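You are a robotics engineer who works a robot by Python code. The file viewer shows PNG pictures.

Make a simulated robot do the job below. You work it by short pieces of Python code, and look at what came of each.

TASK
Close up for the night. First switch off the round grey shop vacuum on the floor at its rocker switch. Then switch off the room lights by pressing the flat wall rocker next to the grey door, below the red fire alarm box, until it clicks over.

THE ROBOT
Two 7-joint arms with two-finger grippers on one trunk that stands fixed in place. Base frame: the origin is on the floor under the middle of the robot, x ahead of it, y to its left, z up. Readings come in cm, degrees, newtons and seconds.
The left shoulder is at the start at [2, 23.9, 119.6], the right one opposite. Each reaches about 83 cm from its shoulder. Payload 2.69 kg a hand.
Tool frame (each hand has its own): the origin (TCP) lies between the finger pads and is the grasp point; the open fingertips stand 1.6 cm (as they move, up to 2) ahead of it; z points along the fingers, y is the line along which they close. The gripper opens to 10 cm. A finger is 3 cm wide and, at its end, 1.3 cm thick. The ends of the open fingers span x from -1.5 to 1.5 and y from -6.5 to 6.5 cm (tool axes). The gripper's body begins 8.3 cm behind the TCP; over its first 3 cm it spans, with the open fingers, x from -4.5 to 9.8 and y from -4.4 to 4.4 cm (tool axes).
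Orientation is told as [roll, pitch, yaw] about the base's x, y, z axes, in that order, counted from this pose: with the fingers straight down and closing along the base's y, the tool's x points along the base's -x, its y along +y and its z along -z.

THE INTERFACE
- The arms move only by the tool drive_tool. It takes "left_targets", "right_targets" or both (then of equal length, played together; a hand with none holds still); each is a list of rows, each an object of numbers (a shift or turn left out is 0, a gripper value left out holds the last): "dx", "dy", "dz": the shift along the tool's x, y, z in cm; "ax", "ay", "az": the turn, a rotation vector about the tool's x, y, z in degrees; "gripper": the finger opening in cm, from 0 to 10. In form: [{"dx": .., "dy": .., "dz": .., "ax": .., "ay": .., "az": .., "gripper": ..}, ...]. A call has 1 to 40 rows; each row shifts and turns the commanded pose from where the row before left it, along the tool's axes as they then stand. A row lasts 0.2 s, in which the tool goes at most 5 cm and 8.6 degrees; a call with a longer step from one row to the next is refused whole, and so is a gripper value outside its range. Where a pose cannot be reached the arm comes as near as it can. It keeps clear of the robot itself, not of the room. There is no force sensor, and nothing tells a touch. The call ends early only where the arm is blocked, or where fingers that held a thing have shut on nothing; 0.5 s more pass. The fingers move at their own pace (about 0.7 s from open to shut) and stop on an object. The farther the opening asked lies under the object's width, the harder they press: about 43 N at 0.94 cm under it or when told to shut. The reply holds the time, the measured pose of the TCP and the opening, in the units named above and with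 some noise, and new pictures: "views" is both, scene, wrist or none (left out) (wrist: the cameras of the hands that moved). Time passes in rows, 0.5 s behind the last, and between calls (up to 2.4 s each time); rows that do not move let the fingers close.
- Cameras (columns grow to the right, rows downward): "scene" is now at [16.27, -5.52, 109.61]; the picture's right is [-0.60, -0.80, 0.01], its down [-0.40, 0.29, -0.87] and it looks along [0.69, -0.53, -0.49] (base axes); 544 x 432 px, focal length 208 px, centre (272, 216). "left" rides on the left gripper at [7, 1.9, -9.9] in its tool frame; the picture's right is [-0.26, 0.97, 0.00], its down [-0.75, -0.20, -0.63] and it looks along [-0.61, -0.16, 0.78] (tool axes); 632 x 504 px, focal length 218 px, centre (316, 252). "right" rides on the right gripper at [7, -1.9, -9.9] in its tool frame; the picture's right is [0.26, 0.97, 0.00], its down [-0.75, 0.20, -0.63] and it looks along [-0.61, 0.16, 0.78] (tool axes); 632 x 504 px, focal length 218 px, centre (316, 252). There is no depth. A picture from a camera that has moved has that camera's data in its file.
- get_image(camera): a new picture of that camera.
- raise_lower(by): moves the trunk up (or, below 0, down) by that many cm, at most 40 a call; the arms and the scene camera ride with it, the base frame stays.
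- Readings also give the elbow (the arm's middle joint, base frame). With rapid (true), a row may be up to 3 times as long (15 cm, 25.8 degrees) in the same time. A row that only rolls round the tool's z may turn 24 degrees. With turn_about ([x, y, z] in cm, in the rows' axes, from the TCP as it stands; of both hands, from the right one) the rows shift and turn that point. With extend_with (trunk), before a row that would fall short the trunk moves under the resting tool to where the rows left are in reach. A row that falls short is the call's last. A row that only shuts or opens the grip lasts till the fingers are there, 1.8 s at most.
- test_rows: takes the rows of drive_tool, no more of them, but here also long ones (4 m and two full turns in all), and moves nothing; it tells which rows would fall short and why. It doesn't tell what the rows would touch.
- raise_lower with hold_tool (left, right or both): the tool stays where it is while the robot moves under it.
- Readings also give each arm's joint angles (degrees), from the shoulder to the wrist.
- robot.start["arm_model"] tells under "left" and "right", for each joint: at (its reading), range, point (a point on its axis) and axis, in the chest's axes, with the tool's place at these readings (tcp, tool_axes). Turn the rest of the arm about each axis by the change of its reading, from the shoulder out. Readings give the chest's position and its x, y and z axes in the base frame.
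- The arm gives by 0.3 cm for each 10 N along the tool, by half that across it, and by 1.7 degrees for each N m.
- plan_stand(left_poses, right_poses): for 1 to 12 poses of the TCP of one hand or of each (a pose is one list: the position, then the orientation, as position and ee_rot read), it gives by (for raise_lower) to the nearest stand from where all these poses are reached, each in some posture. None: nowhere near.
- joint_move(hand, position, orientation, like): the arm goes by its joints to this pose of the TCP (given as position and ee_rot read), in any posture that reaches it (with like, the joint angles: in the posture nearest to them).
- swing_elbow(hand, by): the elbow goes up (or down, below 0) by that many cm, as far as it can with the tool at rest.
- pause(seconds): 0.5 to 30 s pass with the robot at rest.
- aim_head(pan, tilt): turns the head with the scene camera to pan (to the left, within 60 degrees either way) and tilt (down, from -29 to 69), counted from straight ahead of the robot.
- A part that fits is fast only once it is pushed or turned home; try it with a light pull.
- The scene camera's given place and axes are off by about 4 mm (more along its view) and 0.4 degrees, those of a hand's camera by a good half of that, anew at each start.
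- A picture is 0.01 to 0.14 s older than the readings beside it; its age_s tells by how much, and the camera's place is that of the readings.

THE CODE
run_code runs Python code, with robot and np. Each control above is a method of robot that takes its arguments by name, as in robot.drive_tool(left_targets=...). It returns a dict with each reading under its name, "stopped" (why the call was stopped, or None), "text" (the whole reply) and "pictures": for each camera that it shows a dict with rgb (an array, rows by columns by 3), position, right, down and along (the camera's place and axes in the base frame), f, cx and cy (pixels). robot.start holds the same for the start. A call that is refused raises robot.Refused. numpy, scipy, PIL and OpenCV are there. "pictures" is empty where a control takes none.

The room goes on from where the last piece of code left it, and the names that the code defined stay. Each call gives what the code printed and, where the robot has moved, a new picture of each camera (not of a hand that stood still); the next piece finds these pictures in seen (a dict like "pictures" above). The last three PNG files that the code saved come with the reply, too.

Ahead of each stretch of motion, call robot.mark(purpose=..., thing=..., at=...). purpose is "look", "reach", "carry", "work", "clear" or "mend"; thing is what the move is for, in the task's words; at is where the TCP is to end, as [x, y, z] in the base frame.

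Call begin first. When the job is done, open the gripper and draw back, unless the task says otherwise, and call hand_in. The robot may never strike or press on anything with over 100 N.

Request:
begin()

```text
The code runs in /workdir/runs/start0.
clock: 0.0
left_position: [43.27, -2.59, 135.68]
left_ee_rot: [0.1, 0.0, 0.0]
left_opening: 10.0
left_joint angles: [152.8, -14.7, 36.4, 43.7, -6.0, -105.3, 36.9]
left_elbow: [18.48, 13.8, 146.04]
right_position: [39.86, -44.22, 124.7]
right_ee_rot: [0.2, 0.0, 0.0]
right_opening: 10.01
right_joint angles: [168.4, 10.3, -25.8, 88.5, -3.5, -75.7, -26.6]
right_elbow: [11.25, -30.97, 150.03]
trunk travel left (down, up): [-42.2, 26.8]
chest position: [2.05, 0.02, 119.5]
chest axes: [[0.9999, -0.0002, -0.0172], [0.0002, 1.0, 0.0001], [0.0172, -0.0001, 0.9999]]
head pan, tilt: [-36.7, 28.6]
at 0 s; pictures: scene, right, left
```

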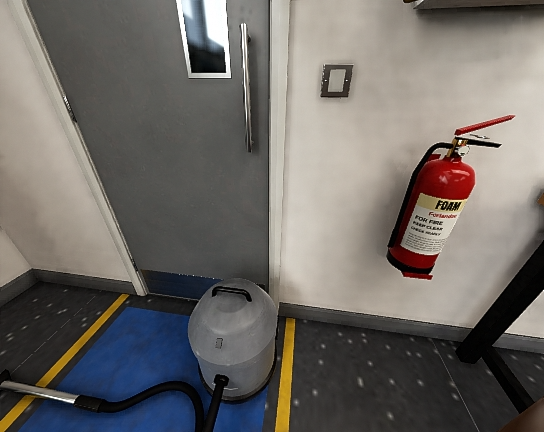

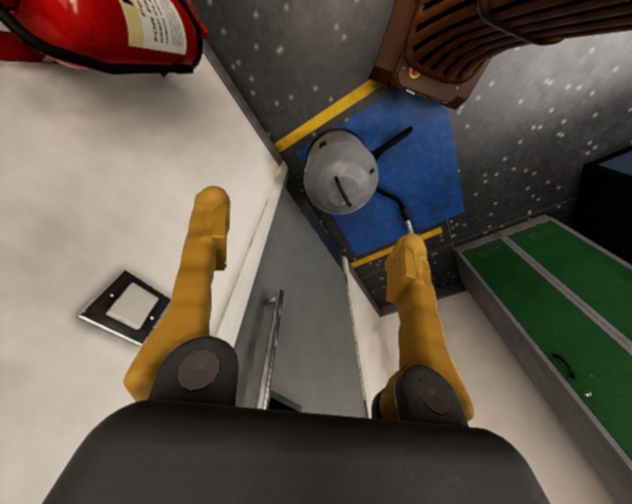

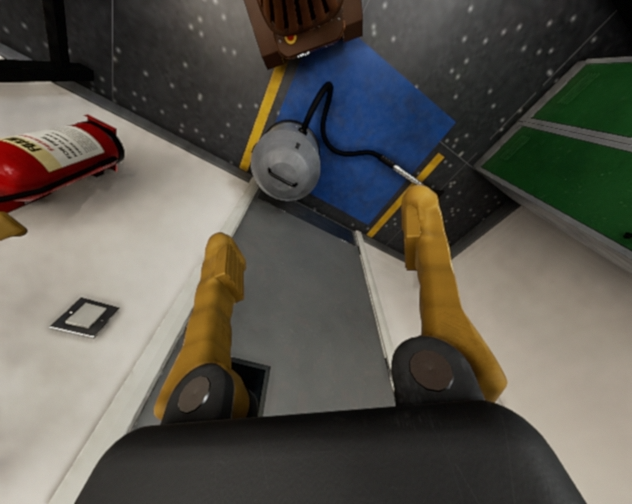

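```python
from PIL import Image
s=robot.start
print(s.keys())
print(s['arm_model'])
for k,p in s['pictures'].items():
    print(k,{a:b for a,b in p.items() if a!='rgb'})
def crop(p,box,sc,name):
    im=Image.fromarray(np.asarray(p['rgb']).astype(np.uint8)).crop(box)
    im=im.resize((im.width*sc,im.height*sc),Image.BICUBIC); im.save(name)
P0=s['pictures']
crop(P0['scene'],(170,265,300,415),7,'a.png')
crop(P0['right'],(290,115,400,225),8,'b.png')
crop(P0['left'],(235,110,345,220),8,'c.png')
```

```text
dict_keys(['stopped', 'text', 'clock', 'left_position', 'left_ee_rot', 'left_opening', 'left_joint angles', 'left_elbow', 'right_position', 'right_ee_rot', 'right_opening', 'right_joint angles', 'right_elbow', 'trunk travel left (down, up)', 'chest position', 'chest axes', 'head pan, tilt', 'pictures', 'arm_model'])
{'left': {'at': [152.75, -14.65, 36.4, 43.71, -6.05, -105.29, 36.89], 'range': [[-66.0, 170.0], [-23.0, 147.0], [-147.0, 147.0], [2.0, 144.0], [-164.0, 164.0], [-115.0, 115.0], [-172.0, 172.0]], 'point': [[-0.06, 16.99, 0.04], [-0.06, 23.89, 0.04], [4.08, 21.44, 8.43], [15.68, 14.04, 26.56], [22.41, 9.23, 32.13], [37.84, -2.5, 37.96], [38.02, -2.49, 32.46]], 'axis': [[0.0, -1.0, 0.0001], [-0.8968, 0.0, 0.4425], [-0.4281, 0.2529, -0.8676], [0.6223, 0.7787, -0.0801], [-0.7623, 0.5796, -0.2881], [-0.6001, -0.7996, -0.0209], [-0.0329, -0.0015, 0.9995]], 'slides': [False, False, False, False, False, False, False], 'tcp': [38.51, -2.47, 17.47], 'tool_axes': [[-0.9995, 0.0002, -0.0329], [0.0002, 1.0, 0.0015], [0.0329, 0.0015, -0.9995]]}, 'right': {'at': [168.35, 10.31, -25.81, 88.52, -3.54, -75.74, -26.56], 'range': [[-66.0, 170.0], [-23.0, 147.0], [-147.0, 147.0], [2.0, 144.0], [-164.0, 164.0], [-115.0, 115.0], [-172.0, 172.0]], 'point': [[-0.06, -16.97, 0.04], [-0.06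, -23.87, 0.04], [1.7, -25.6, 9.4], [8.38, -30.91, 30.5], [17.18, -35.53, 31.3], [34.89, -44.28, 26.89], [35.07, -44.27, 21.39]], 'axis': [[0.0, -1.0, 0.0001], [0.9827, 0.0, -0.185], [0.182, -0.1789, 0.9669], [0.4577, 0.8857, 0.0777], [0.8747, -0.4328, -0.218], [-0.4469, -0.8944, -0.0175], [0.0339, 0.0026, -0.9994]], 'slides': [False, False, False, False, False, False, False], 'tcp': [35.58, -44.23, 6.4], 'tool_axes': [[-0.9994, 0.0002, -0.0339], [0.0001, 1.0, 0.0026], [0.0339, 0.0026, -0.9994]]}}
scene {'position': array([ 16.27,  -5.52, 109.61]), 'right': array([-0.5982, -0.8013,  0.0102]), 'down': array([-0.3992,  0.2869, -0.8708]), 'along': array([ 0.6948, -0.525 , -0.4915]), 'f': 207.8, 'cx': 272.0, 'cy': 216.0, 'age_s': 0.02}
right {'position': array([ 32.94, -46.13, 134.46]), 'right': array([-0.2578,  0.9662,  0.004 ]), 'down': array([0.7515, 0.1978, 0.6293]), 'along': array([ 0.6072,  0.1652, -0.7771]), 'f': 218.1, 'cx': 316.0, 'cy': 252.0, 'age_s': 0.051}
left {'position': array([ 36.2 ,  -0.66, 145.53]), 'right': array([0.2574, 0.9663, 0.0022]), 'down': array([ 0.7516, -0.2016,  0.6281]), 'along': array([ 0.6074, -0.1601, -0.7781]), 'f': 218.1, 'cx': 316.0, 'cy': 252.0, 'age_s': 0.02}
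at 0 s; pictures: a.png, b.png, c.png
```

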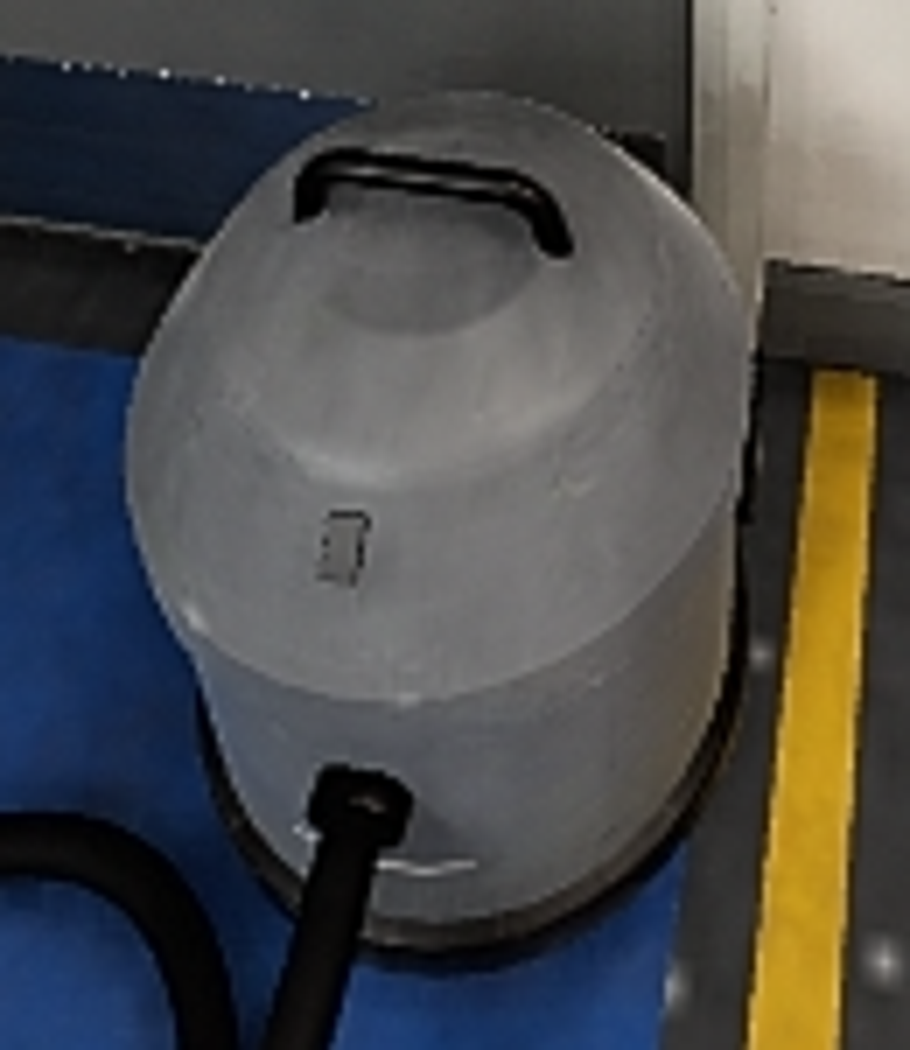

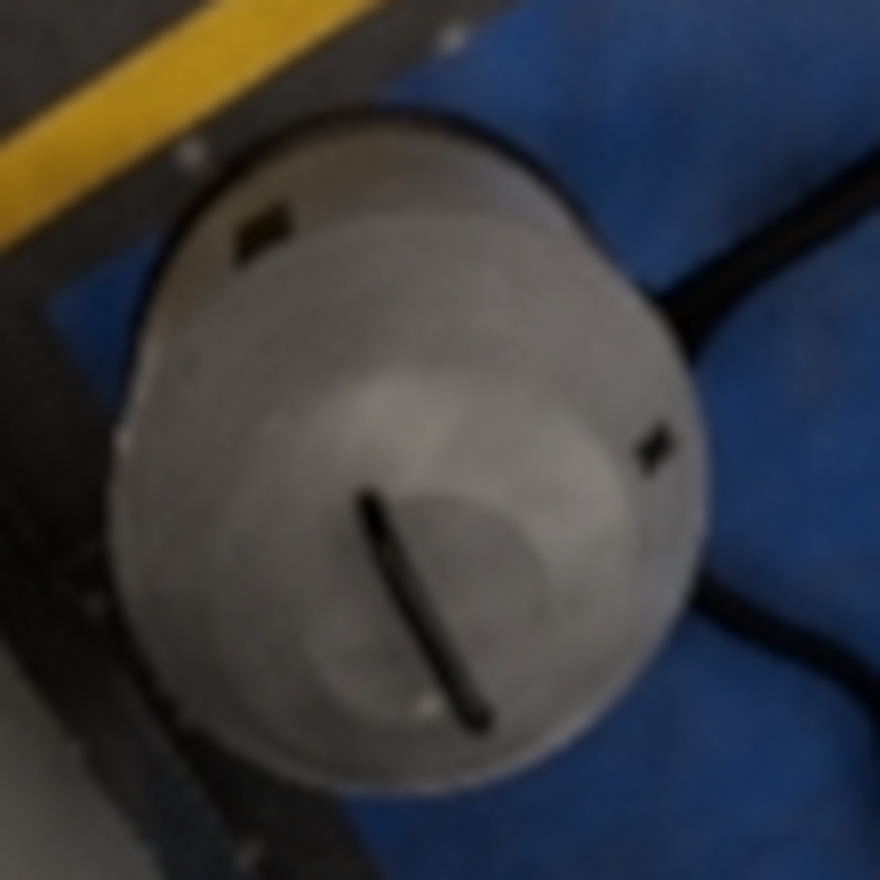

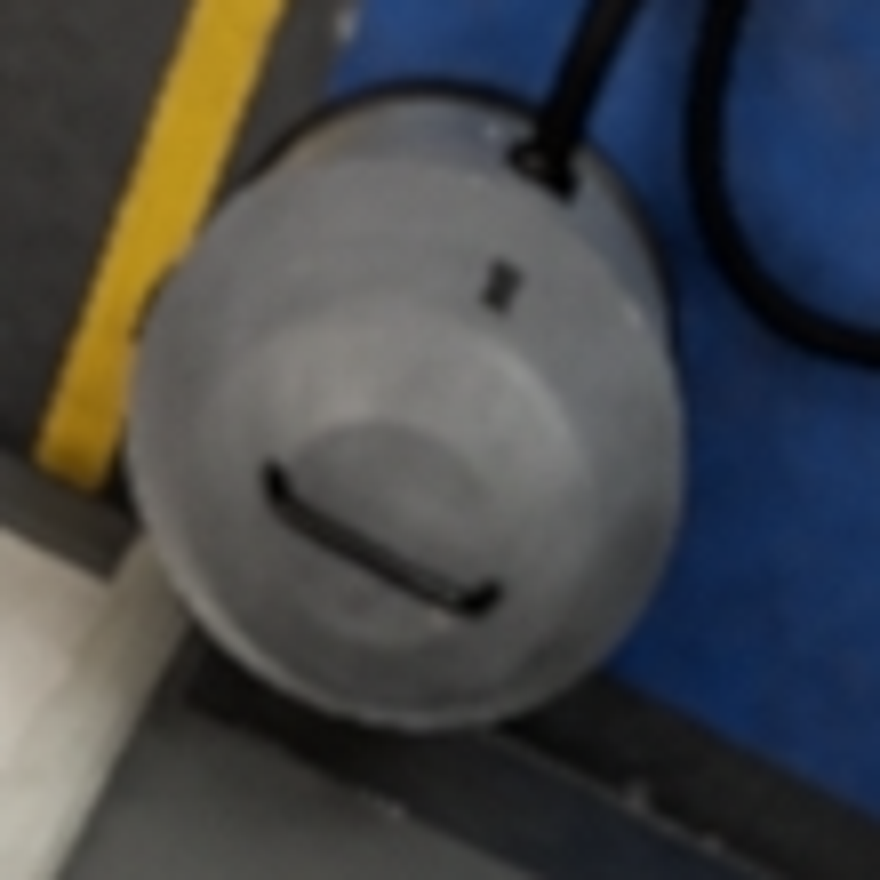

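```python
def ray(p,u,v):
    d=np.array(p['along'])+np.array(p['right'])*(u-p['cx'])/p['f']+np.array(p['down'])*(v-p['cy'])/p['f']
    return np.array(p['position'],float),d/np.linalg.norm(d)
def tri(obs):
    A=np.zeros((3,3));b=np.zeros(3);R=[]
    for p,u,v in obs:
        o,d=ray(p,u,v);M=np.eye(3)-np.outer(d,d);A+=M;b+=M@o;R.append((o,M))
    x=np.linalg.solve(A,b)
    return x,[round(float(np.linalg.norm(M@(x-o))),2) for o,M in R]
def proj(p,x):
    r=np.array(x)-p['position'];z=r@p['along']
    return np.array([p['cx']+p['f']*(r@p['right'])/z,p['cy']+p['f']*(r@p['down'])/z])
S,Rr,L=P0['scene'],P0['right'],P0['left']
np.set_printoptions(precision=2,suppress=True)
print('rocker',tri([(S,170+343/7,265+548/7),(Rr,290+655/8,115+448/8),(L,235+502/8,110+285/8)]))
print('hA',tri([(S,170+305/7,265+215/7),(Rr,290+482/8,115+722/8),(L,235+490/8,110+590/8)]))
print('hB',tri([(S,170+558/7,265+250/7),(Rr,290+368/8,115+495/8),(L,235+272/8,110+472/8)]))
crop(S,(305,50,370,115),12,'a.png')
crop(Rr,(65,255,185,360),8,'b.png')
crop(L,(40,280,130,350),10,'c.png')
```

```text
rocker (array([ 57.24, -14.78,  40.38]), [0.61, 0.26, 0.36])
hA (array([ 72.  , -19.76,  45.42]), [0.76, 0.65, 0.16])
hB (array([ 62.13, -29.66,  45.  ]), [0.57, 0.25, 0.39])
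at 0 s; pictures: a.png, b.png, c.png
```

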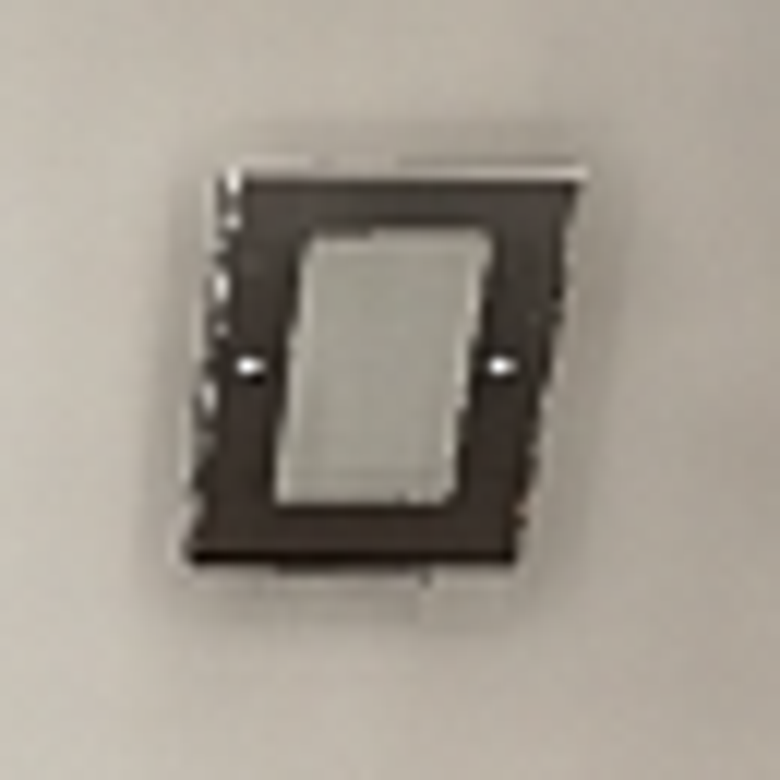

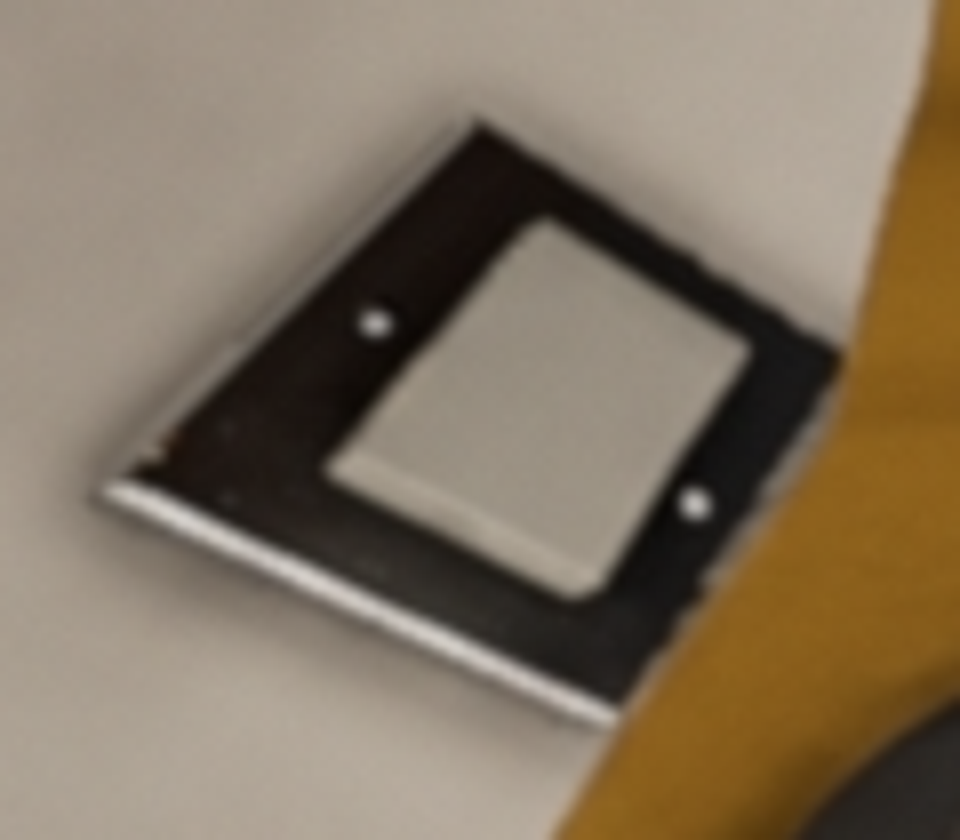

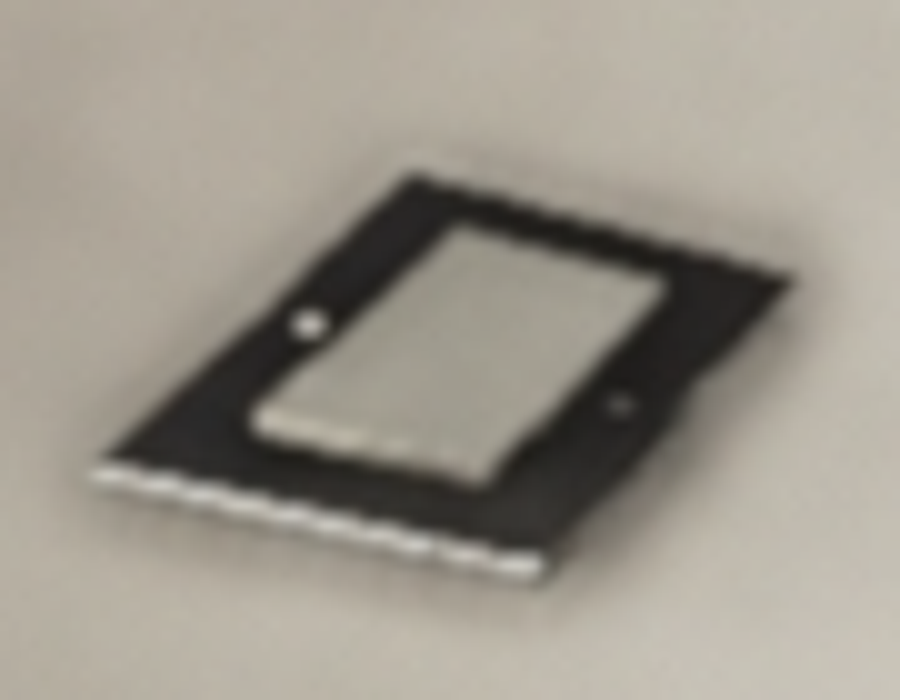

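```python
def s_(u,v):return (S,305+u/12,50+v/12)
def r_(u,v):return (Rr,65+u/8,255+v/8)
def l_(u,v):return (L,40+u/10,280+v/10)
pts={'screwR':[s_(500,366),r_(375,323),l_(308,324)],
'screwL':[s_(248,366),r_(694,503),l_(620,403)],
'plateBR':[s_(515,562),r_(480,120),l_(412,172)],
'plateBL':[s_(188,562),l_(797,277)],
'plateTR':[s_(582,180),r_(118,478),l_(100,460)],
'plateTL':[s_(235,180),l_(548,552)],
'rockBR':[s_(452,503),r_(548,216),l_(458,224)],
'rockBL':[s_(275,503),r_(752,348),l_(668,283)],
'rockTR':[s_(490,236),r_(345,450),l_(258,405)],
'rockTL':[s_(308,240),r_(600,578),l_(495,462)],
}
W={}
for k,o in pts.items():
    W[k],e=tri(o);print(k,W[k],e)
    if len(o)==3: print('     hands only',tri(o[1:]))
c=(W['screwR']+W['screwL'])/2
for dz in (10,20,30,40): print(dz,proj(L,c+[0,0,dz]),proj(S,c+[0,0,dz]))
def onz(p,u,v,z=0):
    o,d=ray(p,u,v);return o+d*(z-o[2])/d[2]
print([onz(S,*q) for q in [(281,316),(440,340),(540,353),(148,295),(35,281)]])
```

```text
screwR [ 62.84 -67.43 114.59] [0.6, 0.3, 0.33]
     hands only (array([ 63.15, -67.31, 114.54]), [0.06, 0.06])
screwL [ 67.29 -63.18 114.59] [0.6, 0.25, 0.38]
     hands only (array([ 67.68, -63.11, 114.47]), [0.05, 0.05])
plateBR [ 62.23 -68.29 110.33] [0.73, 0.34, 0.42]
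     hands only (array([ 62.64, -68.19, 110.22]), [0.05, 0.05])
plateBL [ 68.54 -63.29 110.06] [0.55, 0.55]
plateTR [ 62.16 -68.38 118.37] [0.72, 0.33, 0.42]
     hands only (array([ 62.57, -68.28, 118.29]), [0.04, 0.04])
plateTL [ 68.04 -62.93 118.24] [0.55, 0.55]
rockBR [ 63.13 -66.56 111.61] [0.7, 0.31, 0.42]
     hands only (array([ 63.56, -66.5 , 111.47]), [0.04, 0.04])
rockBL [ 66.35 -63.57 111.61] [0.71, 0.31, 0.44]
     hands only (array([ 66.79, -63.47, 111.48]), [0.03, 0.03])
rockTR [ 62.75 -66.16 117.09] [0.58, 0.22, 0.41]
     hands only (array([ 63.21, -66.23, 116.9 ]), [0.09, 0.09])
rockTL [ 65.9  -63.13 117.05] [0.67, 0.23, 0.48]
     hands only (array([ 66.43, -63.15, 116.85]), [0.06, 0.06])
10 [ 44.05 358.5 ] [339.7   37.81]
20 [-13.96 418.91] [346.37 -12.85]
30 [-103.53  512.18] [354.41 -73.86]
40 [-259.99  675.11] [ 364.28 -148.76]
[array([ 73.69, -56.3 ,   0.  ]), array([  13.31, -114.99,    0.  ]), array([ -19.13, -148.13,    0.  ]), array([135.32,   2.71,   0.  ]), array([193.25,  62.13,   0.  ])]
at 0 s; pictures: none, as the robot has not moved
```

```python
from scipy.optimize import least_squares
from scipy.spatial.transform import Rotation as Rot
def sv(u,v):return (S,170+u/7,265+v/7)
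def rv(u,v):return (Rr,290+u/8,115+v/8)
def lv(u,v):return (L,235+u/8,110+v/8)
def fitc(obs,x0):
    f=lambda x:[np.linalg.norm(onz(p,u,v,x[2])[:2]-x[:2])-x[3] for p,u,v in obs]
    r=least_squares(f,x0);return r.x,r.fun
print(fitc([sv(400,702),sv(250,668),sv(128,450),sv(600,630),sv(720,500),rv(400,212),rv(240,270),rv(705,490),rv(420,795),rv(112,500),lv(400,155),lv(130,430),lv(682,450),lv(420,728),lv(600,262)],[67,-25,35,18]))
print(fitc([sv(380,485),sv(260,440),sv(560,420),sv(650,310),rv(430,370),rv(630,520),rv(215,600),lv(400,305),lv(585,480),lv(205,450)],[67,-25,42,12]))
R0=np.diag([-1.,1,-1])
def R_of(e): return Rot.from_euler('xyz',e,degrees=True).as_matrix()@R0
def e_of(R): return Rot.from_matrix(R@R0.T).as_euler('xyz',degrees=True)
def frame(z,xhint):
    z=np.array(z,float);z/=np.linalg.norm(z);x=np.array(xhint,float);x=x-z*(x@z);x/=np.linalg.norm(x);return np.c_[x,np.cross(z,x),z]
rk=np.array([57.3,-14.8,40.4]);out=np.array([-0.70,0.714,0])
for t in (35,45,55):
  n=out*np.sin(np.radians(t))+np.array([0,0,1])*np.cos(np.radians(t))
  for nm,xh in (('down',[0,0,-1]),('up',[0,0,1]),('sideL',[.7,.7,0]),('sideR',[-.7,-.7,0])):
    R=frame(-n,xh);e=e_of(R)
    r=robot.plan_stand(left_poses=[list(rk+n*d)+list(e) for d in (1,12)])
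    print(t,nm,e,r['text'])
```

```text
(array([ 67.27, -24.7 ,  33.87,  17.33]), array([ 0.03, -0.31, -0.92,  0.22,  0.67, -0.21, -0.09,  0.19,  0.41,
       -0.2 ,  0.13, -0.54,  0.3 ,  0.31,  0.02]))
(array([ 67.08, -24.57,  41.5 ,  11.48]), array([-0.05, -0.32,  0.09,  1.1 , -0.33,  0.2 , -0.16, -0.23,  0.3 ,
       -0.59]))
35 down [  0.   -35.   -45.57] by: None
35 up [  0.    35.   134.43] by: None
35 sideL [  35.     -0.27 -135.19] by: None
35 sideR [-35.     0.27  44.81] by: None
45 down [  0.   -45.   -45.57] by: -40.0
45 up [ -0.    45.   134.43] by: -40.0
45 sideL [  45.     -0.28 -135.28] by: -40.0
45 sideR [-45.     0.28  44.72] by: -40.0
55 down [  0.   -55.   -45.57] by: -40.0
55 up [  0.    55.   134.43] by: -40.0
55 sideL [  55.     -0.27 -135.38] by: -40.0
55 sideR [-55.     0.27  44.62] by: -40.0
at 0 s; pictures: scene
```

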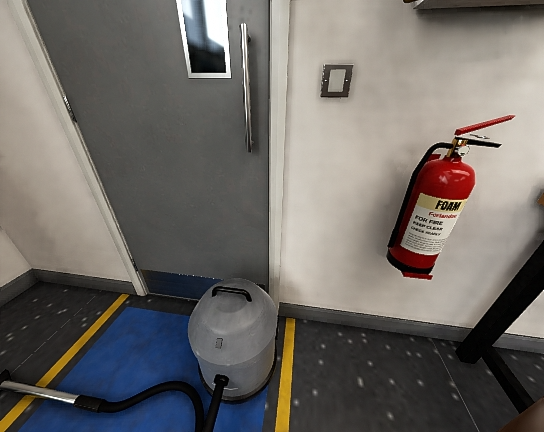

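```python
for t in (0,20,35,45,55):
  n=out*np.sin(np.radians(t))+np.array([0,0,1])*np.cos(np.radians(t))
  for nm,xh in (('down',out),('up',-out),('sideL',[.7,.7,0]),('sideR',[-.7,-.7,0])):
    R=frame(-n,xh);e=e_of(R)
    r=robot.plan_stand(right_poses=[list(rk+n*d)+list(e) for d in (1,12)])
    print(t,nm,e,r['text'])
AM=s['arm_model']
def fk(hand,q,st,full=False):
    m=AM[hand];T=np.eye(4);pts=[]
    for i in range(7):
        a=np.array(m['axis'][i]);p=np.array(m['point'][i])
        pts.append((T@np.r_[p,1])[:3])
        Ri=Rot.from_rotvec(a/np.linalg.norm(a)*np.radians(q[i]-m['at'][i])).as_matrix()
        Ti=np.eye(4);Ti[:3,:3]=Ri;Ti[:3,3]=p-Ri@p;T=T@Ti
    C=np.array(st['chest axes']).T;c=np.array(st['chest position'])
    p=c+C@(T@np.r_[m['tcp'],1])[:3];R=C@T[:3,:3]@np.array(m['tool_axes']).T
    if full:return p,R,[c+C@x for x in pts]
    return p,R
for h in ('left','right'):
    p,R,ps=fk(h,s[h+'_joint angles'],s,True);print(p,e_of(R),s[h+'_position'],np.array(ps))
```

```text
0 down [  0.     0.   -45.57] by: -40.0
0 up [  0.     0.   134.43] by: -40.0
0 sideL [   0.    0. -135.] by: -40.0
0 sideR [ 0.  0. 45.] by: -40.0
20 down [  0.   -20.   -45.57] by: -40.0
20 up [  0.    20.   134.43] by: -40.0
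20 sideL [  20.     -0.18 -135.07] by: -40.0
20 sideR [-20.     0.18  44.93] by: None
35 down [  0.   -35.   -45.57] by: -40.0
35 up [  0.    35.   134.43] by: -30.0
35 sideL [  35.     -0.27 -135.19] by: -40.0
35 sideR [-35.     0.27  44.81] by: None
45 down [ -0.   -45.   -45.57] by: -40.0
45 up [  0.    45.   134.43] by: -40.0
45 sideL [  45.     -0.28 -135.28] by: -40.0
45 sideR [-45.     0.28  44.72] by: None
55 down [  0.   -55.   -45.57] by: None
55 up [ -0.    55.   134.43] by: None
55 sideL [  55.     -0.27 -135.38] by: -40.0
55 sideR [-55.     0.27  44.62] by: None
[ 40.82  -2.5  136.32] [ 0.1  -0.92 -0.05] [43.27, -2.59, 135.68] [[  1.99  17.01 119.54]
 [  2.    23.91 119.54]
 [  6.27  21.45 127.86]
 [ 18.16  14.03 145.8 ]
 [ 24.98   9.21 151.25]
 [ 40.49  -2.53 156.82]
 [ 40.58  -2.52 151.32]]
[ 37.75 -44.21 125.33] [ 0.15 -1.08  0.02] [39.86, -44.22, 124.7] [[  1.99 -16.95 119.54]
 [  1.99 -23.85 119.54]
 [  3.9  -25.58 128.87]
 [ 10.92 -30.89 149.86]
 [ 19.73 -35.51 150.52]
 [ 37.37 -44.26 145.83]
 [ 37.47 -44.25 140.33]]
at 0 s; pictures: scene
```

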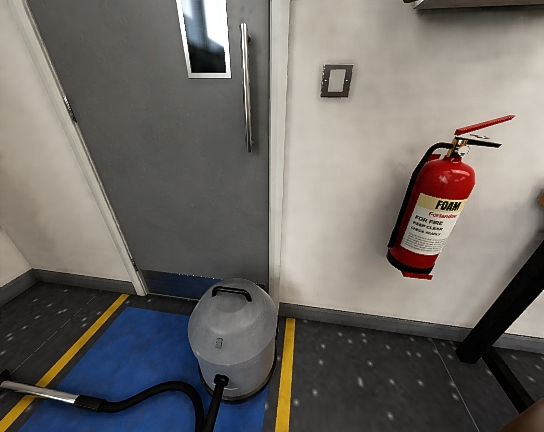

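```python
r=robot.get_image(camera='left');print(r['text'])
def campose(hand,p,R,pic):
    pc=P0[hand];p0=np.array(s[hand+'_position']);Rs=R_of(s[hand+'_ee_rot'])
    d=dict(pic);d['position']=p+R@Rs.T@(pc['position']-p0)
    for k in('right','down','along'):d[k]=R@Rs.T@pc[k]
    return d
L2=campose('left',*fk('left',s['left_joint angles'],s),L);R2=campose('right',*fk('right',s['right_joint angles'],s),Rr)
def sub(o):return [((L2 if p is L else R2 if p is Rr else p),u,v) for p,u,v in o]
for k,o in pts.items(): print(k,tri(sub(o)))
for o in ([sv(343,548),rv(655,448),lv(502,285)],[sv(305,215),rv(482,722),lv(490,590)],[sv(558,250),rv(368,495),lv(272,472)],[sv(675,990),rv(452,40),lv(345,22)],[sv(760,655),rv(190,153)]):
    print(tri(o),tri(sub(o)))
```

```text
taken
screwR (array([ 61.88, -67.89, 114.93]), [0.57, 0.31, 0.62])
screwL (array([ 66.39, -63.58, 114.96]), [0.51, 0.36, 0.56])
plateBR (array([ 61.27, -68.71, 110.64]), [0.41, 0.28, 0.49])
plateBL (array([ 67.34, -63.19, 110.44]), [0.37, 0.37])
plateTR (array([ 61.2 , -68.91, 118.73]), [0.52, 0.32, 0.56])
plateTL (array([ 66.85, -62.93, 118.59]), [0.44, 0.44])
rockBR (array([ 62.18, -66.97, 111.93]), [0.42, 0.29, 0.49])
rockBL (array([ 65.44, -63.94, 111.95]), [0.41, 0.35, 0.48])
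rockTR (array([ 61.79, -66.63, 117.45]), [0.55, 0.3, 0.57])
rockTL (array([ 64.98, -63.55, 117.43]), [0.46, 0.33, 0.49])
(array([ 57.24, -14.78,  40.38]), [0.61, 0.26, 0.36]) (array([ 56.56, -14.73,  41.33]), [0.48, 0.28, 0.32])
(array([ 72.  , -19.76,  45.42]), [0.76, 0.65, 0.16]) (array([ 71.28, -19.69,  46.3 ]), [0.71, 0.82, 0.19])
(array([ 62.13, -29.66,  45.  ]), [0.57, 0.25, 0.39]) (array([ 61.45, -29.56,  45.79]), [0.34, 0.24, 0.12])
(array([ 46.15, -25.45,   0.06]), [0.76, 0.41, 0.35]) (array([ 46.14, -25.44,   0.33]), [0.78, 0.65, 0.22])
(array([ 56.82, -40.58,   1.05]), [0.49, 0.49]) (array([ 57.13, -40.66,   0.69]), [0.67, 0.67])
at 0 s; pictures: none, as the robot has not moved
```

```python
robot.mark(purpose='reach',thing="shop vacuum's rocker switch",at=[40,-44,85])
r=robot.raise_lower(by=-40);print(r['text']);st=r
for h in ('left','right'):
    p,R=fk(h,r[h+'_joint angles'],r);print(p,e_of(R),r[h+'_position'])
```

```text
clock: 5.5
left_position: [43.21, -2.48, 95.65]
left_ee_rot: [0.1, 0.0, 0.0]
left_opening: 10.0
left_joint angles: [151.2, -15.3, 36.1, 40.9, -6.5, -106.5, 36.5]
left_elbow: [18.79, 13.61, 105.48]
right_position: [39.8, -44.34, 84.54]
right_ee_rot: [0.2, 0.1, 0.0]
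right_opening: 10.01
right_joint angles: [167.3, 10.5, -25.4, 87.1, -3.3, -76.2, -26.4]
right_elbow: [11.61, -30.92, 109.55]
trunk travel left (down, up): [-2.2, 66.8]
chest position: [1.38, 0.05, 79.51]
chest axes: [[0.9999, -0.0001, -0.0173], [0.0001, 1.0, 0.0001], [0.0173, -0.0001, 0.9999]]
head pan, tilt: [-36.7, 28.7]
[40.77 -2.46 96.34] [ 0.13 -0.9  -0.05] [43.21, -2.48, 95.65]
[ 37.69 -44.16  85.32] [ 0.19 -0.93  0.03] [39.8, -44.34, 84.54]
at 6 s; pictures: scene, right, left
```

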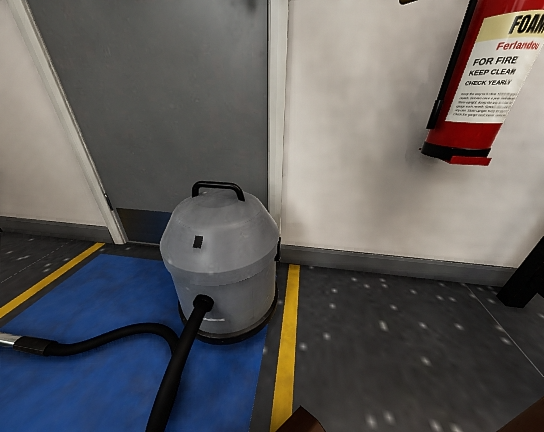

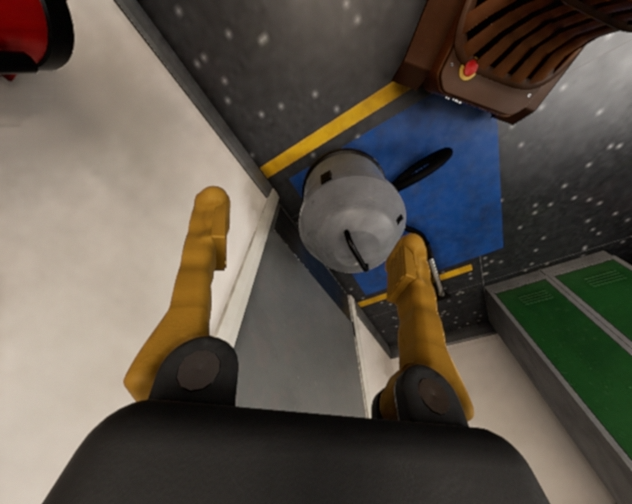

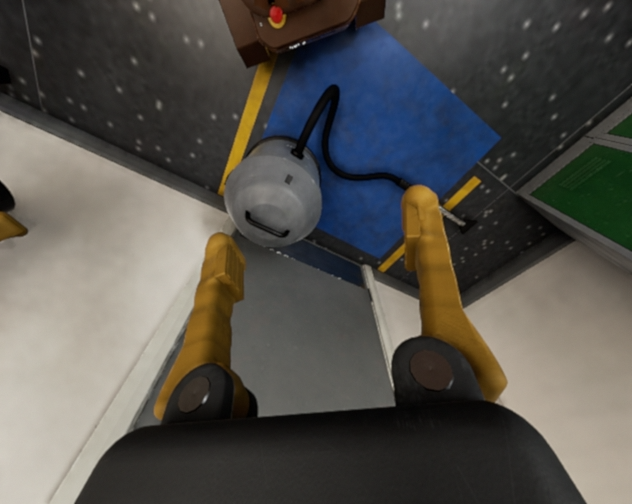

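```python
P1=dict(seen)
def avg(cam,n=6):
    ps=[robot.get_image(camera=cam)['pictures'][cam] for _ in range(n)]
    d=dict(ps[-1]);d['rgb']=np.mean([p['rgb'].astype(float) for p in ps],0)
    for k in('position','right','down','along'):d[k]=np.mean([p[k] for p in ps],0)
    return d
S1,R1,L1=avg('scene',3),avg('right',3),avg('left',3)
crop(S1,(150,170,290,320),7,'a.png')
def multi(items,name):
    ims=[]
    for p,c,h,sc in items:
        im=Image.fromarray(np.clip(p['rgb']*1.5,0,255).astype(np.uint8)).crop((c[0]-h,c[1]-h,c[0]+h,c[1]+h)).resize((2*h*sc,2*h*sc),Image.BICUBIC);ims.append(np.array(im))
    Image.fromarray(np.hstack(ims)).save(name)
multi([(S1,(198,242),12,20),(R1,(400,219),12,20),(L1,(289,179),12,20)],'b.png')
crop(R1,(290,140,460,280),6,'c.png')
print(S1['position'],R1['position'],L1['position'])
```

```text
[15.59 -5.52 69.65] [ 32.9  -46.24  94.51] [ 36.04  -0.59 105.64]
at 6 s; pictures: a.png, b.png, c.png
```

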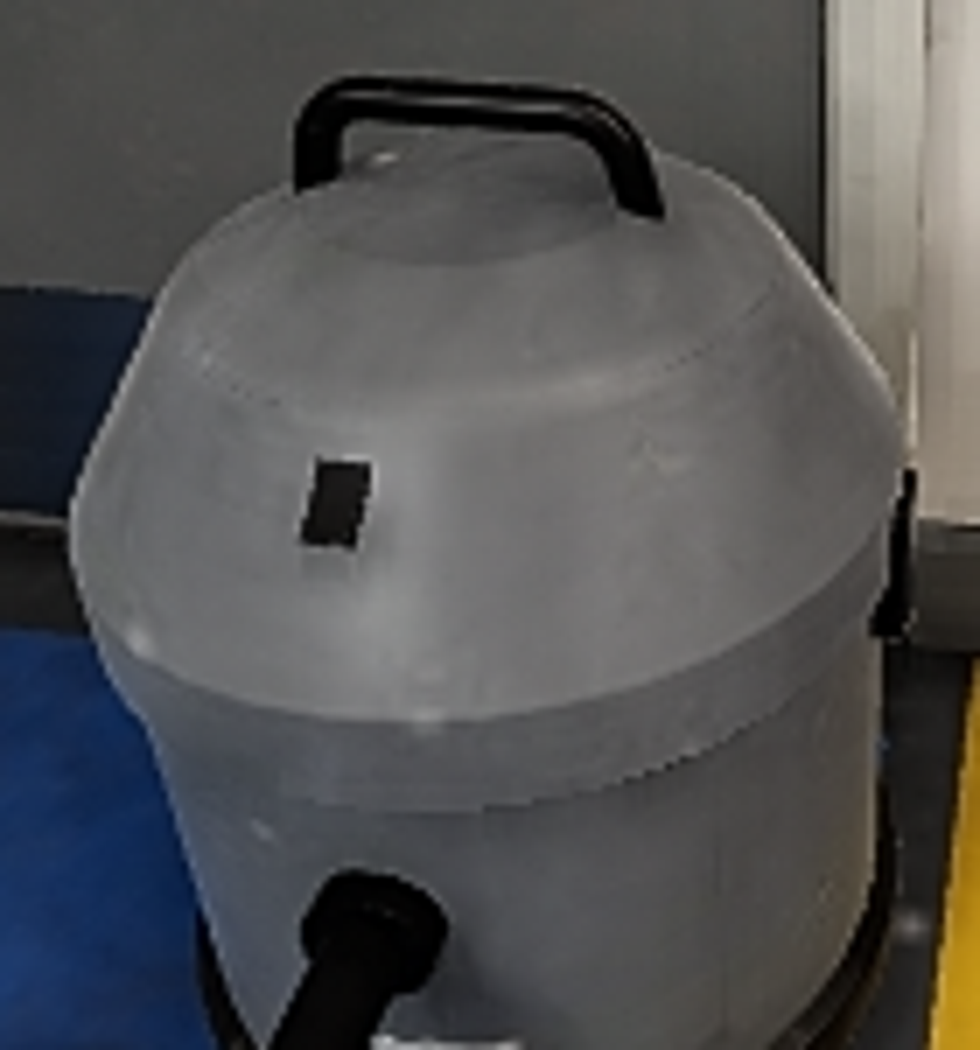

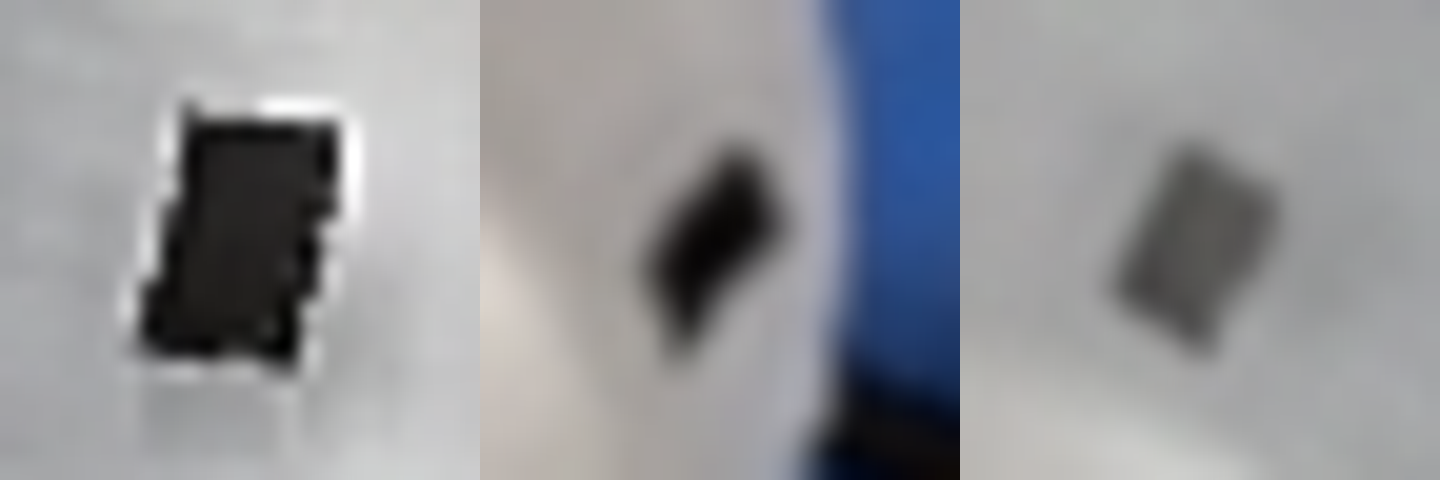

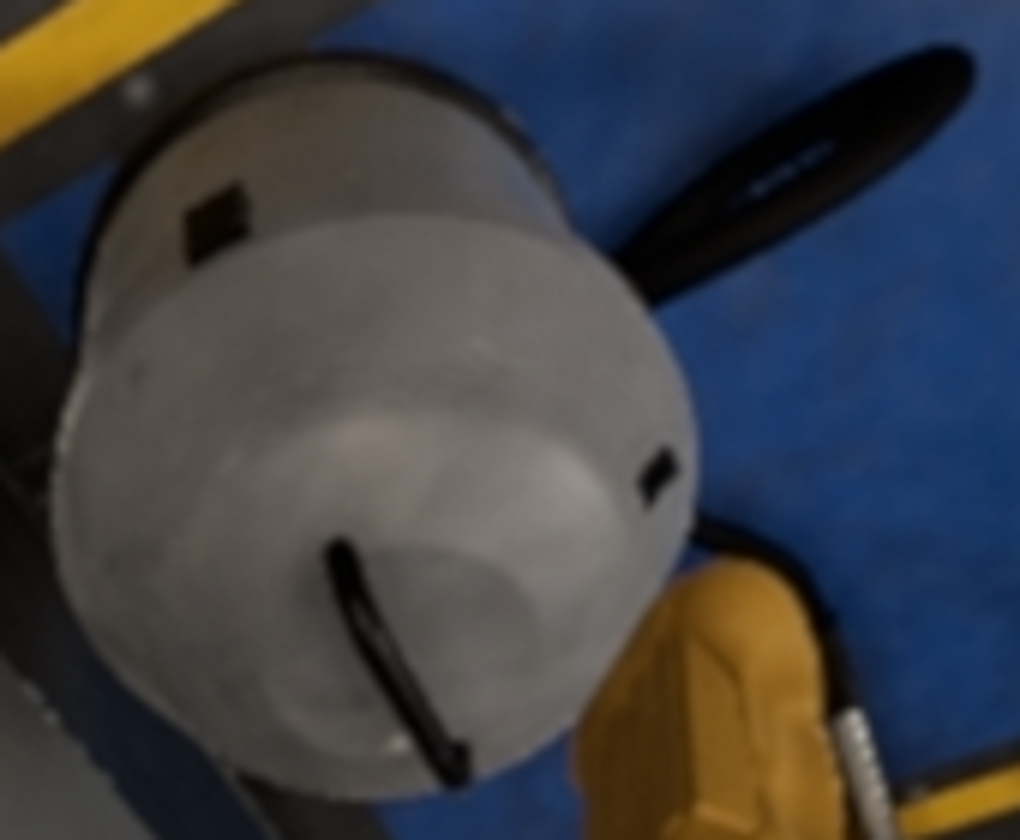

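```python
def a_(u,v):return (S1,186+u/20,230+v/20)
def b_(u,v):return (R1,388+(u-480)/20,207+v/20)
def c_(u,v):return (L1,277+(u-960)/20,167+v/20)
cs={'TL':[a_(182,118),b_(680,368),c_(1210,362)],'TR':[a_(342,122),b_(640,265),c_(1105,292)],'BR':[a_(298,368),b_(745,138),c_(1183,135)],'BL':[a_(133,350),b_(790,228),c_(1290,195)],'C':[a_(238,238),b_(714,248),c_(1197,246)]}
V={}
for k,o in cs.items():
    V[k],e=tri(o);print(k,V[k],e,tri(o[1:]))
n=np.cross(V['BR']-V['TL'],V['TR']-V['BL']);print(n/np.linalg.norm(n))
print('scene only',tri([sv(343,548),a_(238,238)]))
print('hands',tri([rv(655,448),lv(502,285),b_(714,248),c_(1197,246)]))
print('hose',tri([(R1,449,152),(L1,333,89)]), tri([(S1,203,303),(L1,297,154)]))
def s1(u,v):return (S1,150+u/7,170+v/7)
def r1(u,v):return (R1,290+u/6,140+v/6)
print(fitc([sv(400,702),sv(250,668),sv(128,450),sv(600,630),sv(720,500),s1(420,722),s1(250,700),s1(120,632),s1(72,520),s1(680,672),s1(850,565)],[67,-25,35,18]))
print(fitc([sv(380,485),sv(260,440),sv(560,420),sv(650,310),s1(420,415),s1(250,390),s1(190,345),s1(660,365),s1(770,290)],[67,-25,42,12]))
```

```text
TL [ 58.87 -15.08  41.32] [0.36, 0.21, 0.18] (array([ 58.94, -14.9 ,  41.37]), [0.04, 0.04])
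TR [ 57.45 -16.4   41.38] [0.44, 0.16, 0.35] (array([ 57.63, -16.13,  41.12]), [0.08, 0.08])
BR [ 56.09 -14.92  39.36] [0.56, 0.24, 0.37] (array([ 56.26, -14.6 ,  39.21]), [0.06, 0.06])
BL [ 57.31 -13.56  39.46] [0.44, 0.15, 0.31] (array([ 57.45, -13.29,  39.3 ]), [0.01, 0.01])
C [ 57.42 -14.99  40.38] [0.43, 0.17, 0.3] (array([ 57.57, -14.74,  40.23]), [0.03, 0.03])
[-0.49  0.47  0.73]
scene only (array([ 56.66, -15.24,  40.76]), [0.01, 0.01])
hands (array([ 57.5 , -14.61,  40.26]), [0.17, 0.11, 0.17, 0.11])
hose (array([40.93,  4.27, 13.31]), [0.03, 0.03]) (array([ 55.41, -12.89,  22.5 ]), [0.23, 0.23])
(array([ 66.54, -25.31,  34.22,  17.17]), array([ 0.09,  0.11, -0.02, -0.17, -0.01,  0.01, -0.08, -0.07,  0.03,
        0.05,  0.07]))
(array([ 66.11, -25.08,  43.19,  11.78]), array([ 0.2 ,  0.12, -0.31,  0.05,  0.06,  0.04, -0.22, -0.09,  0.15]))
at 6 s; pictures: none, as the robot has not moved
```

```python
crop(L1,(150,170,520,430),3,'a.png')
def rows_path(p0,Ra,wps,grip=None,step=4.5,astep=8.0,ease=True):
    # wps: list of (p,R); straight pieces, eased at both ends
    rows=[];p=np.array(p0,float);R=Ra.copy()
    for (p1,R1_) in wps:
        rv_=Rot.from_matrix(R.T@R1_).as_rotvec();d=np.array(p1)-p
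        n=int(np.ceil(max(np.linalg.norm(d)/step,np.degrees(np.linalg.norm(rv_))/astep,1e-6)))
        for i in range(n):
            dl=R.T@d/n;a=np.degrees(rv_)/n
            row=dict(dx=dl[0],dy=dl[1],dz=dl[2],ax=a[0],ay=a[1],az=a[2]);row={k:float(v) for k,v in row.items()}
            if grip is not None:row['gripper']=grip
            rows.append(row);R=R@Rot.from_rotvec(rv_/n).as_matrix()
        p=np.array(p1,float)
    return rows
rk=np.array([57.55,-14.7,40.25]);out=np.array([-.707,.707,0])
for hand in('left','right'):
 for t in (45,55):
  n=out*np.sin(np.radians(t))+np.array([0,0,1])*np.cos(np.radians(t))
  for nm,xh in (('down',out),('up',-out),('sideL',[.7,.7,0]),('sideR',[-.7,-.7,0])):
    R=frame(-n,xh)
    rows=rows_path(st[hand+'_position'],R_of(st[hand+'_ee_rot']),[(rk+n*8,R),(rk+n*0.5-[0,0,1],R)])
    r=robot.test_rows(**{hand+'_targets':rows});print(hand,t,nm,len(rows),r['text'])
```

```text
left 45 down 14 every row is in reach
left 45 up 20 every row is in reach
left 45 sideL 20 every row is in reach
left 45 sideR 14 every row is in reach
left 55 down 14 every row is in reach
left 55 up 20 every row is in reach
left 55 sideL 20 every row is in reach
left 55 sideR 14 every row is in reach
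right 45 down 14 every row is in reach
right 45 up 20 every row is in reach
right 45 sideL 20 every row is in reach
right 45 sideR 14 every row is in reach
right 55 down 15 every row is in reach
right 55 up 20 every row is in reach
right 55 sideL 20 every row is in reach
right 55 sideR 15 every row is in reach
at 6 s; pictures: scene, a.png
```

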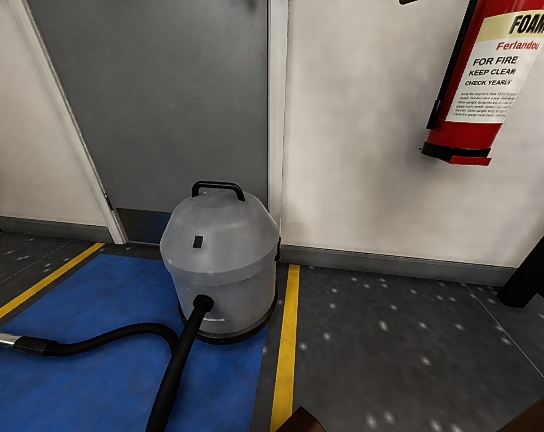

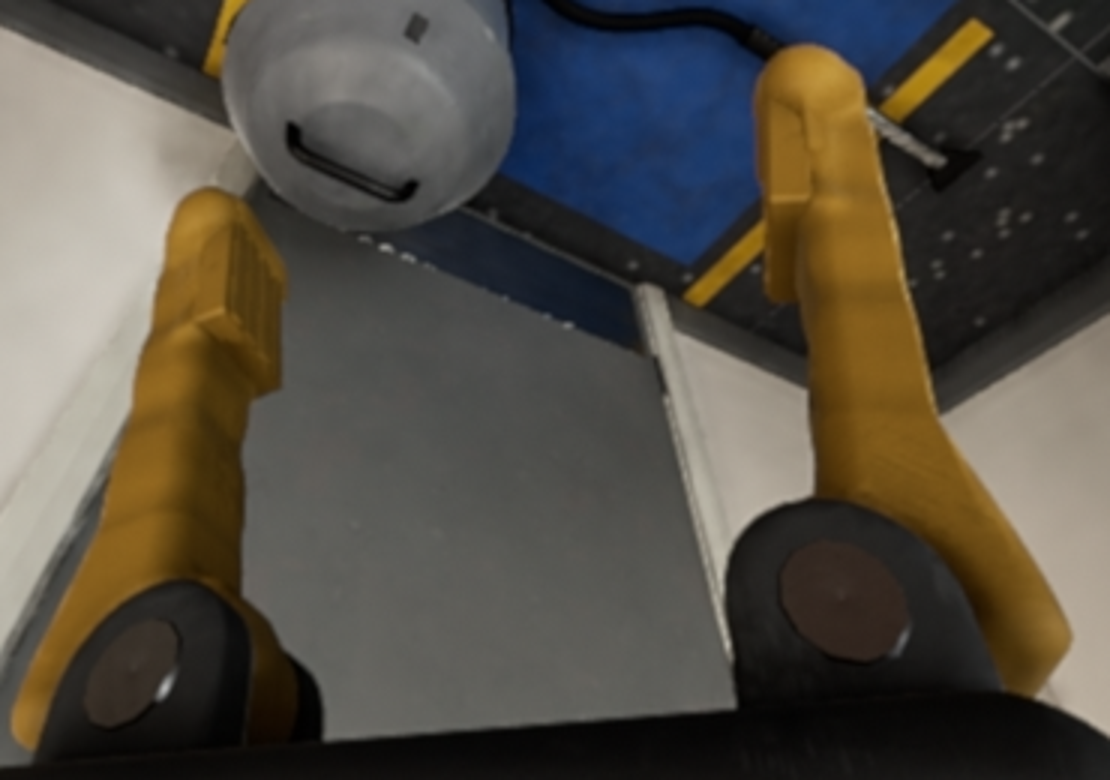

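```python
def rows_from(poses,grip=None):
    rows=[]
    for (p,R),(q,Q) in zip(poses[:-1],poses[1:]):
        dl=R.T@(q-p);a=np.degrees(Rot.from_matrix(R.T@Q).as_rotvec())
        row={k:float(v) for k,v in zip(('dx','dy','dz','ax','ay','az'),np.r_[dl,a])}
        if grip is not None:row['gripper']=grip
        rows.append(row)
    return rows
def smooth(p0,Ra,p1,Rb,ctrl=None,step=4.6,astep=8.0):
    p0=np.array(p0,float);p1=np.array(p1,float);c=(p0+p1)/2 if ctrl is None else np.array(ctrl,float)
    w=Rot.from_matrix(Ra.T@Rb).as_rotvec()
    for n in range(1,41):
        v=np.minimum(1,np.minimum(np.arange(1,n+1)/2.5,np.arange(n,0,-1)/3.5));ss=np.r_[0,np.cumsum(v)]/v.sum()
        ps=[((1-u)**2*p0+2*u*(1-u)*c+u*u*p1,Ra@Rot.from_rotvec(w*u).as_matrix()) for u in ss]
        if max(np.linalg.norm(a[0]-b[0]) for a,b in zip(ps[:-1],ps[1:]))<=step and np.degrees(np.linalg.norm(w))*np.diff(ss).max()<=astep: return ps
t=50;nv=out*np.sin(np.radians(t))+np.array([0,0,1])*np.cos(np.radians(t))
RL=frame(-nv,[-.707,-.707,0]);print(RL)
dn=out*np.cos(np.radians(t))-np.array([0,0,1])*np.sin(np.radians(t))
pL=rk+nv*7+dn*0.8
rows=rows_from(smooth(st['left_position'],R_of(st['left_ee_rot']),pL,RL),grip=0)
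tr=robot.test_rows(left_targets=rows);print(len(rows),tr['text'])
if 'every row' in tr['text']:
    robot.mark(purpose='reach',thing="shop vacuum's rocker switch",at=[float(x) for x in pL])
    st=robot.drive_tool(left_targets=rows);print(st['text'],pL,e_of(RL))
    L2=avg('left',4);c=proj(L2,rk).astype(int);print(c)
    crop(L2,(c[0]-70,c[1]-50,c[0]+70,c[1]+110),6,'a.png')
```

```text
[[-0.71 -0.45  0.54]
 [-0.71  0.45 -0.54]
 [ 0.   -0.77 -0.64]]
14 every row is in reach
clock: 9.4
left_position: [53.23, -10.68, 44.01]
left_ee_rot: [-50.2, 0.1, 45.1]
left_opening: 0.0
left_joint angles: [98.5, -10.2, 31.5, 82.3, -2.5, 25.2, 50.8]
left_elbow: [33.65, 16.38, 81.88]
right_position: [39.75, -44.21, 84.6]
right_ee_rot: [0.2, 0.1, 0.0]
right_opening: 10.01
right_joint angles: [167.3, 10.5, -25.4, 87.5, -3.3, -75.8, -26.3]
right_elbow: [11.75, -30.94, 109.63]
left joints allow a turn about the tool's z of: [40.0, -270.0]
trunk travel left (down, up): [-2.2, 66.8]
chest position: [1.34, -0.08, 79.61]
chest axes: [[0.9999, -0.0001, -0.0173], [0.0001, 1.0, 0.0001], [0.0173, -0.0001, 0.9999]]
head pan, tilt: [-36.7, 28.6] [ 53.4  -10.55  44.14] [-50.   0.  45.]
[306 195]
at 9 s; pictures: scene, left, a.png
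```

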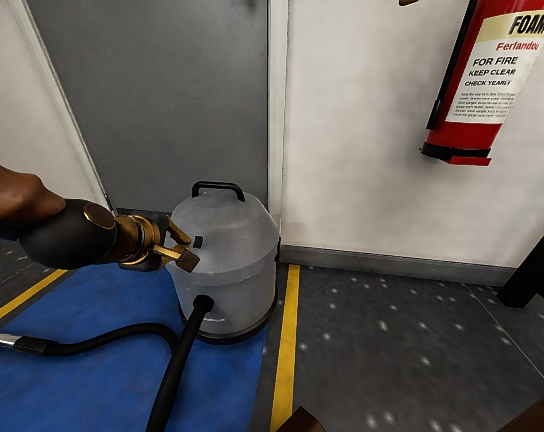

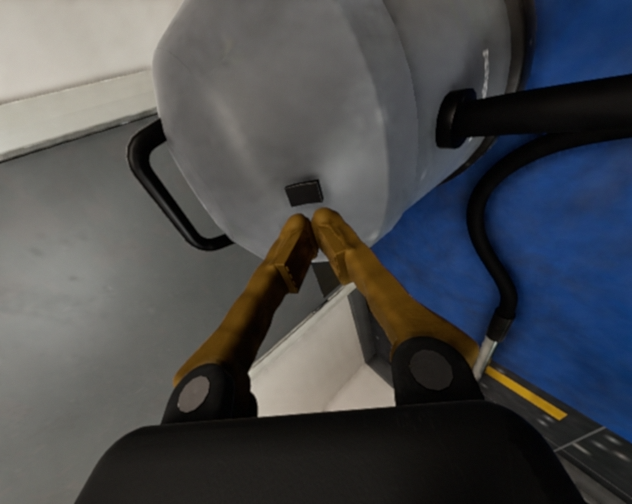

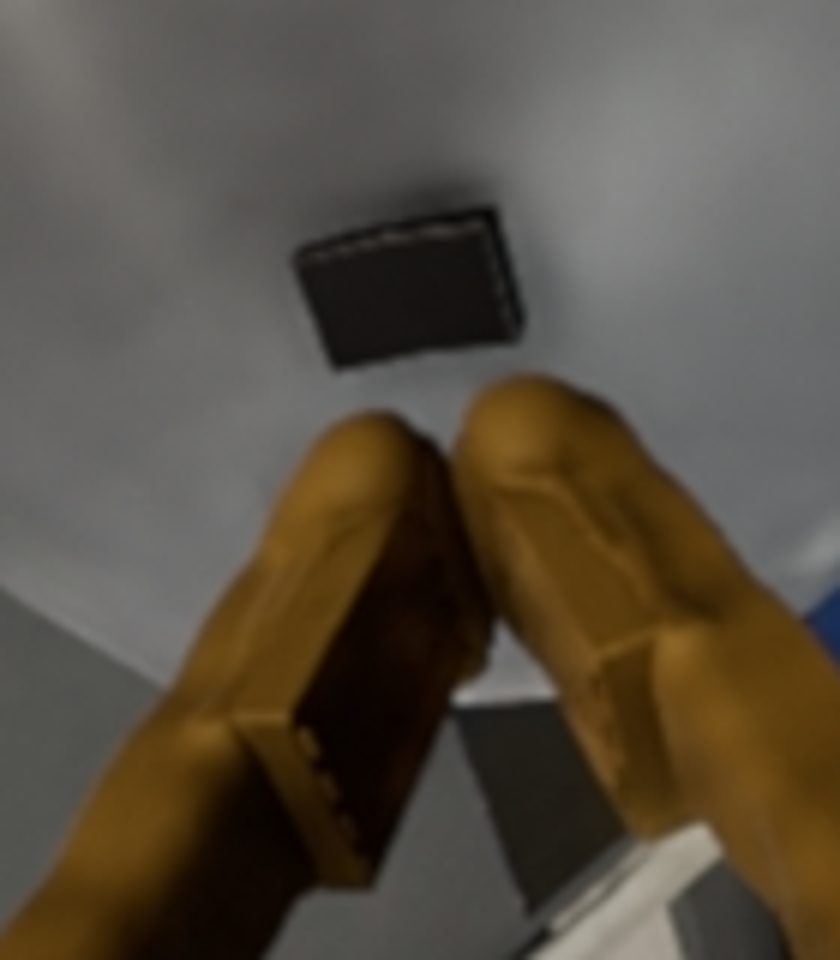

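```python
S2,R2=avg('scene',4),avg('right',4)
def gcrop(p,box,sc,name,g=0.55):
    d=dict(p);d['rgb']=255*(np.asarray(p['rgb'],float)/255)**g;crop(d,box,sc,name)
gcrop(L2,(275,165,345,235),14,'a.png')
gcrop(R2,(380,180,460,250),13,'b.png')
gcrop(S2,(150,210,220,280),14,'c.png')
```

```text
at 9 s; pictures: a.png, b.png, c.png
```

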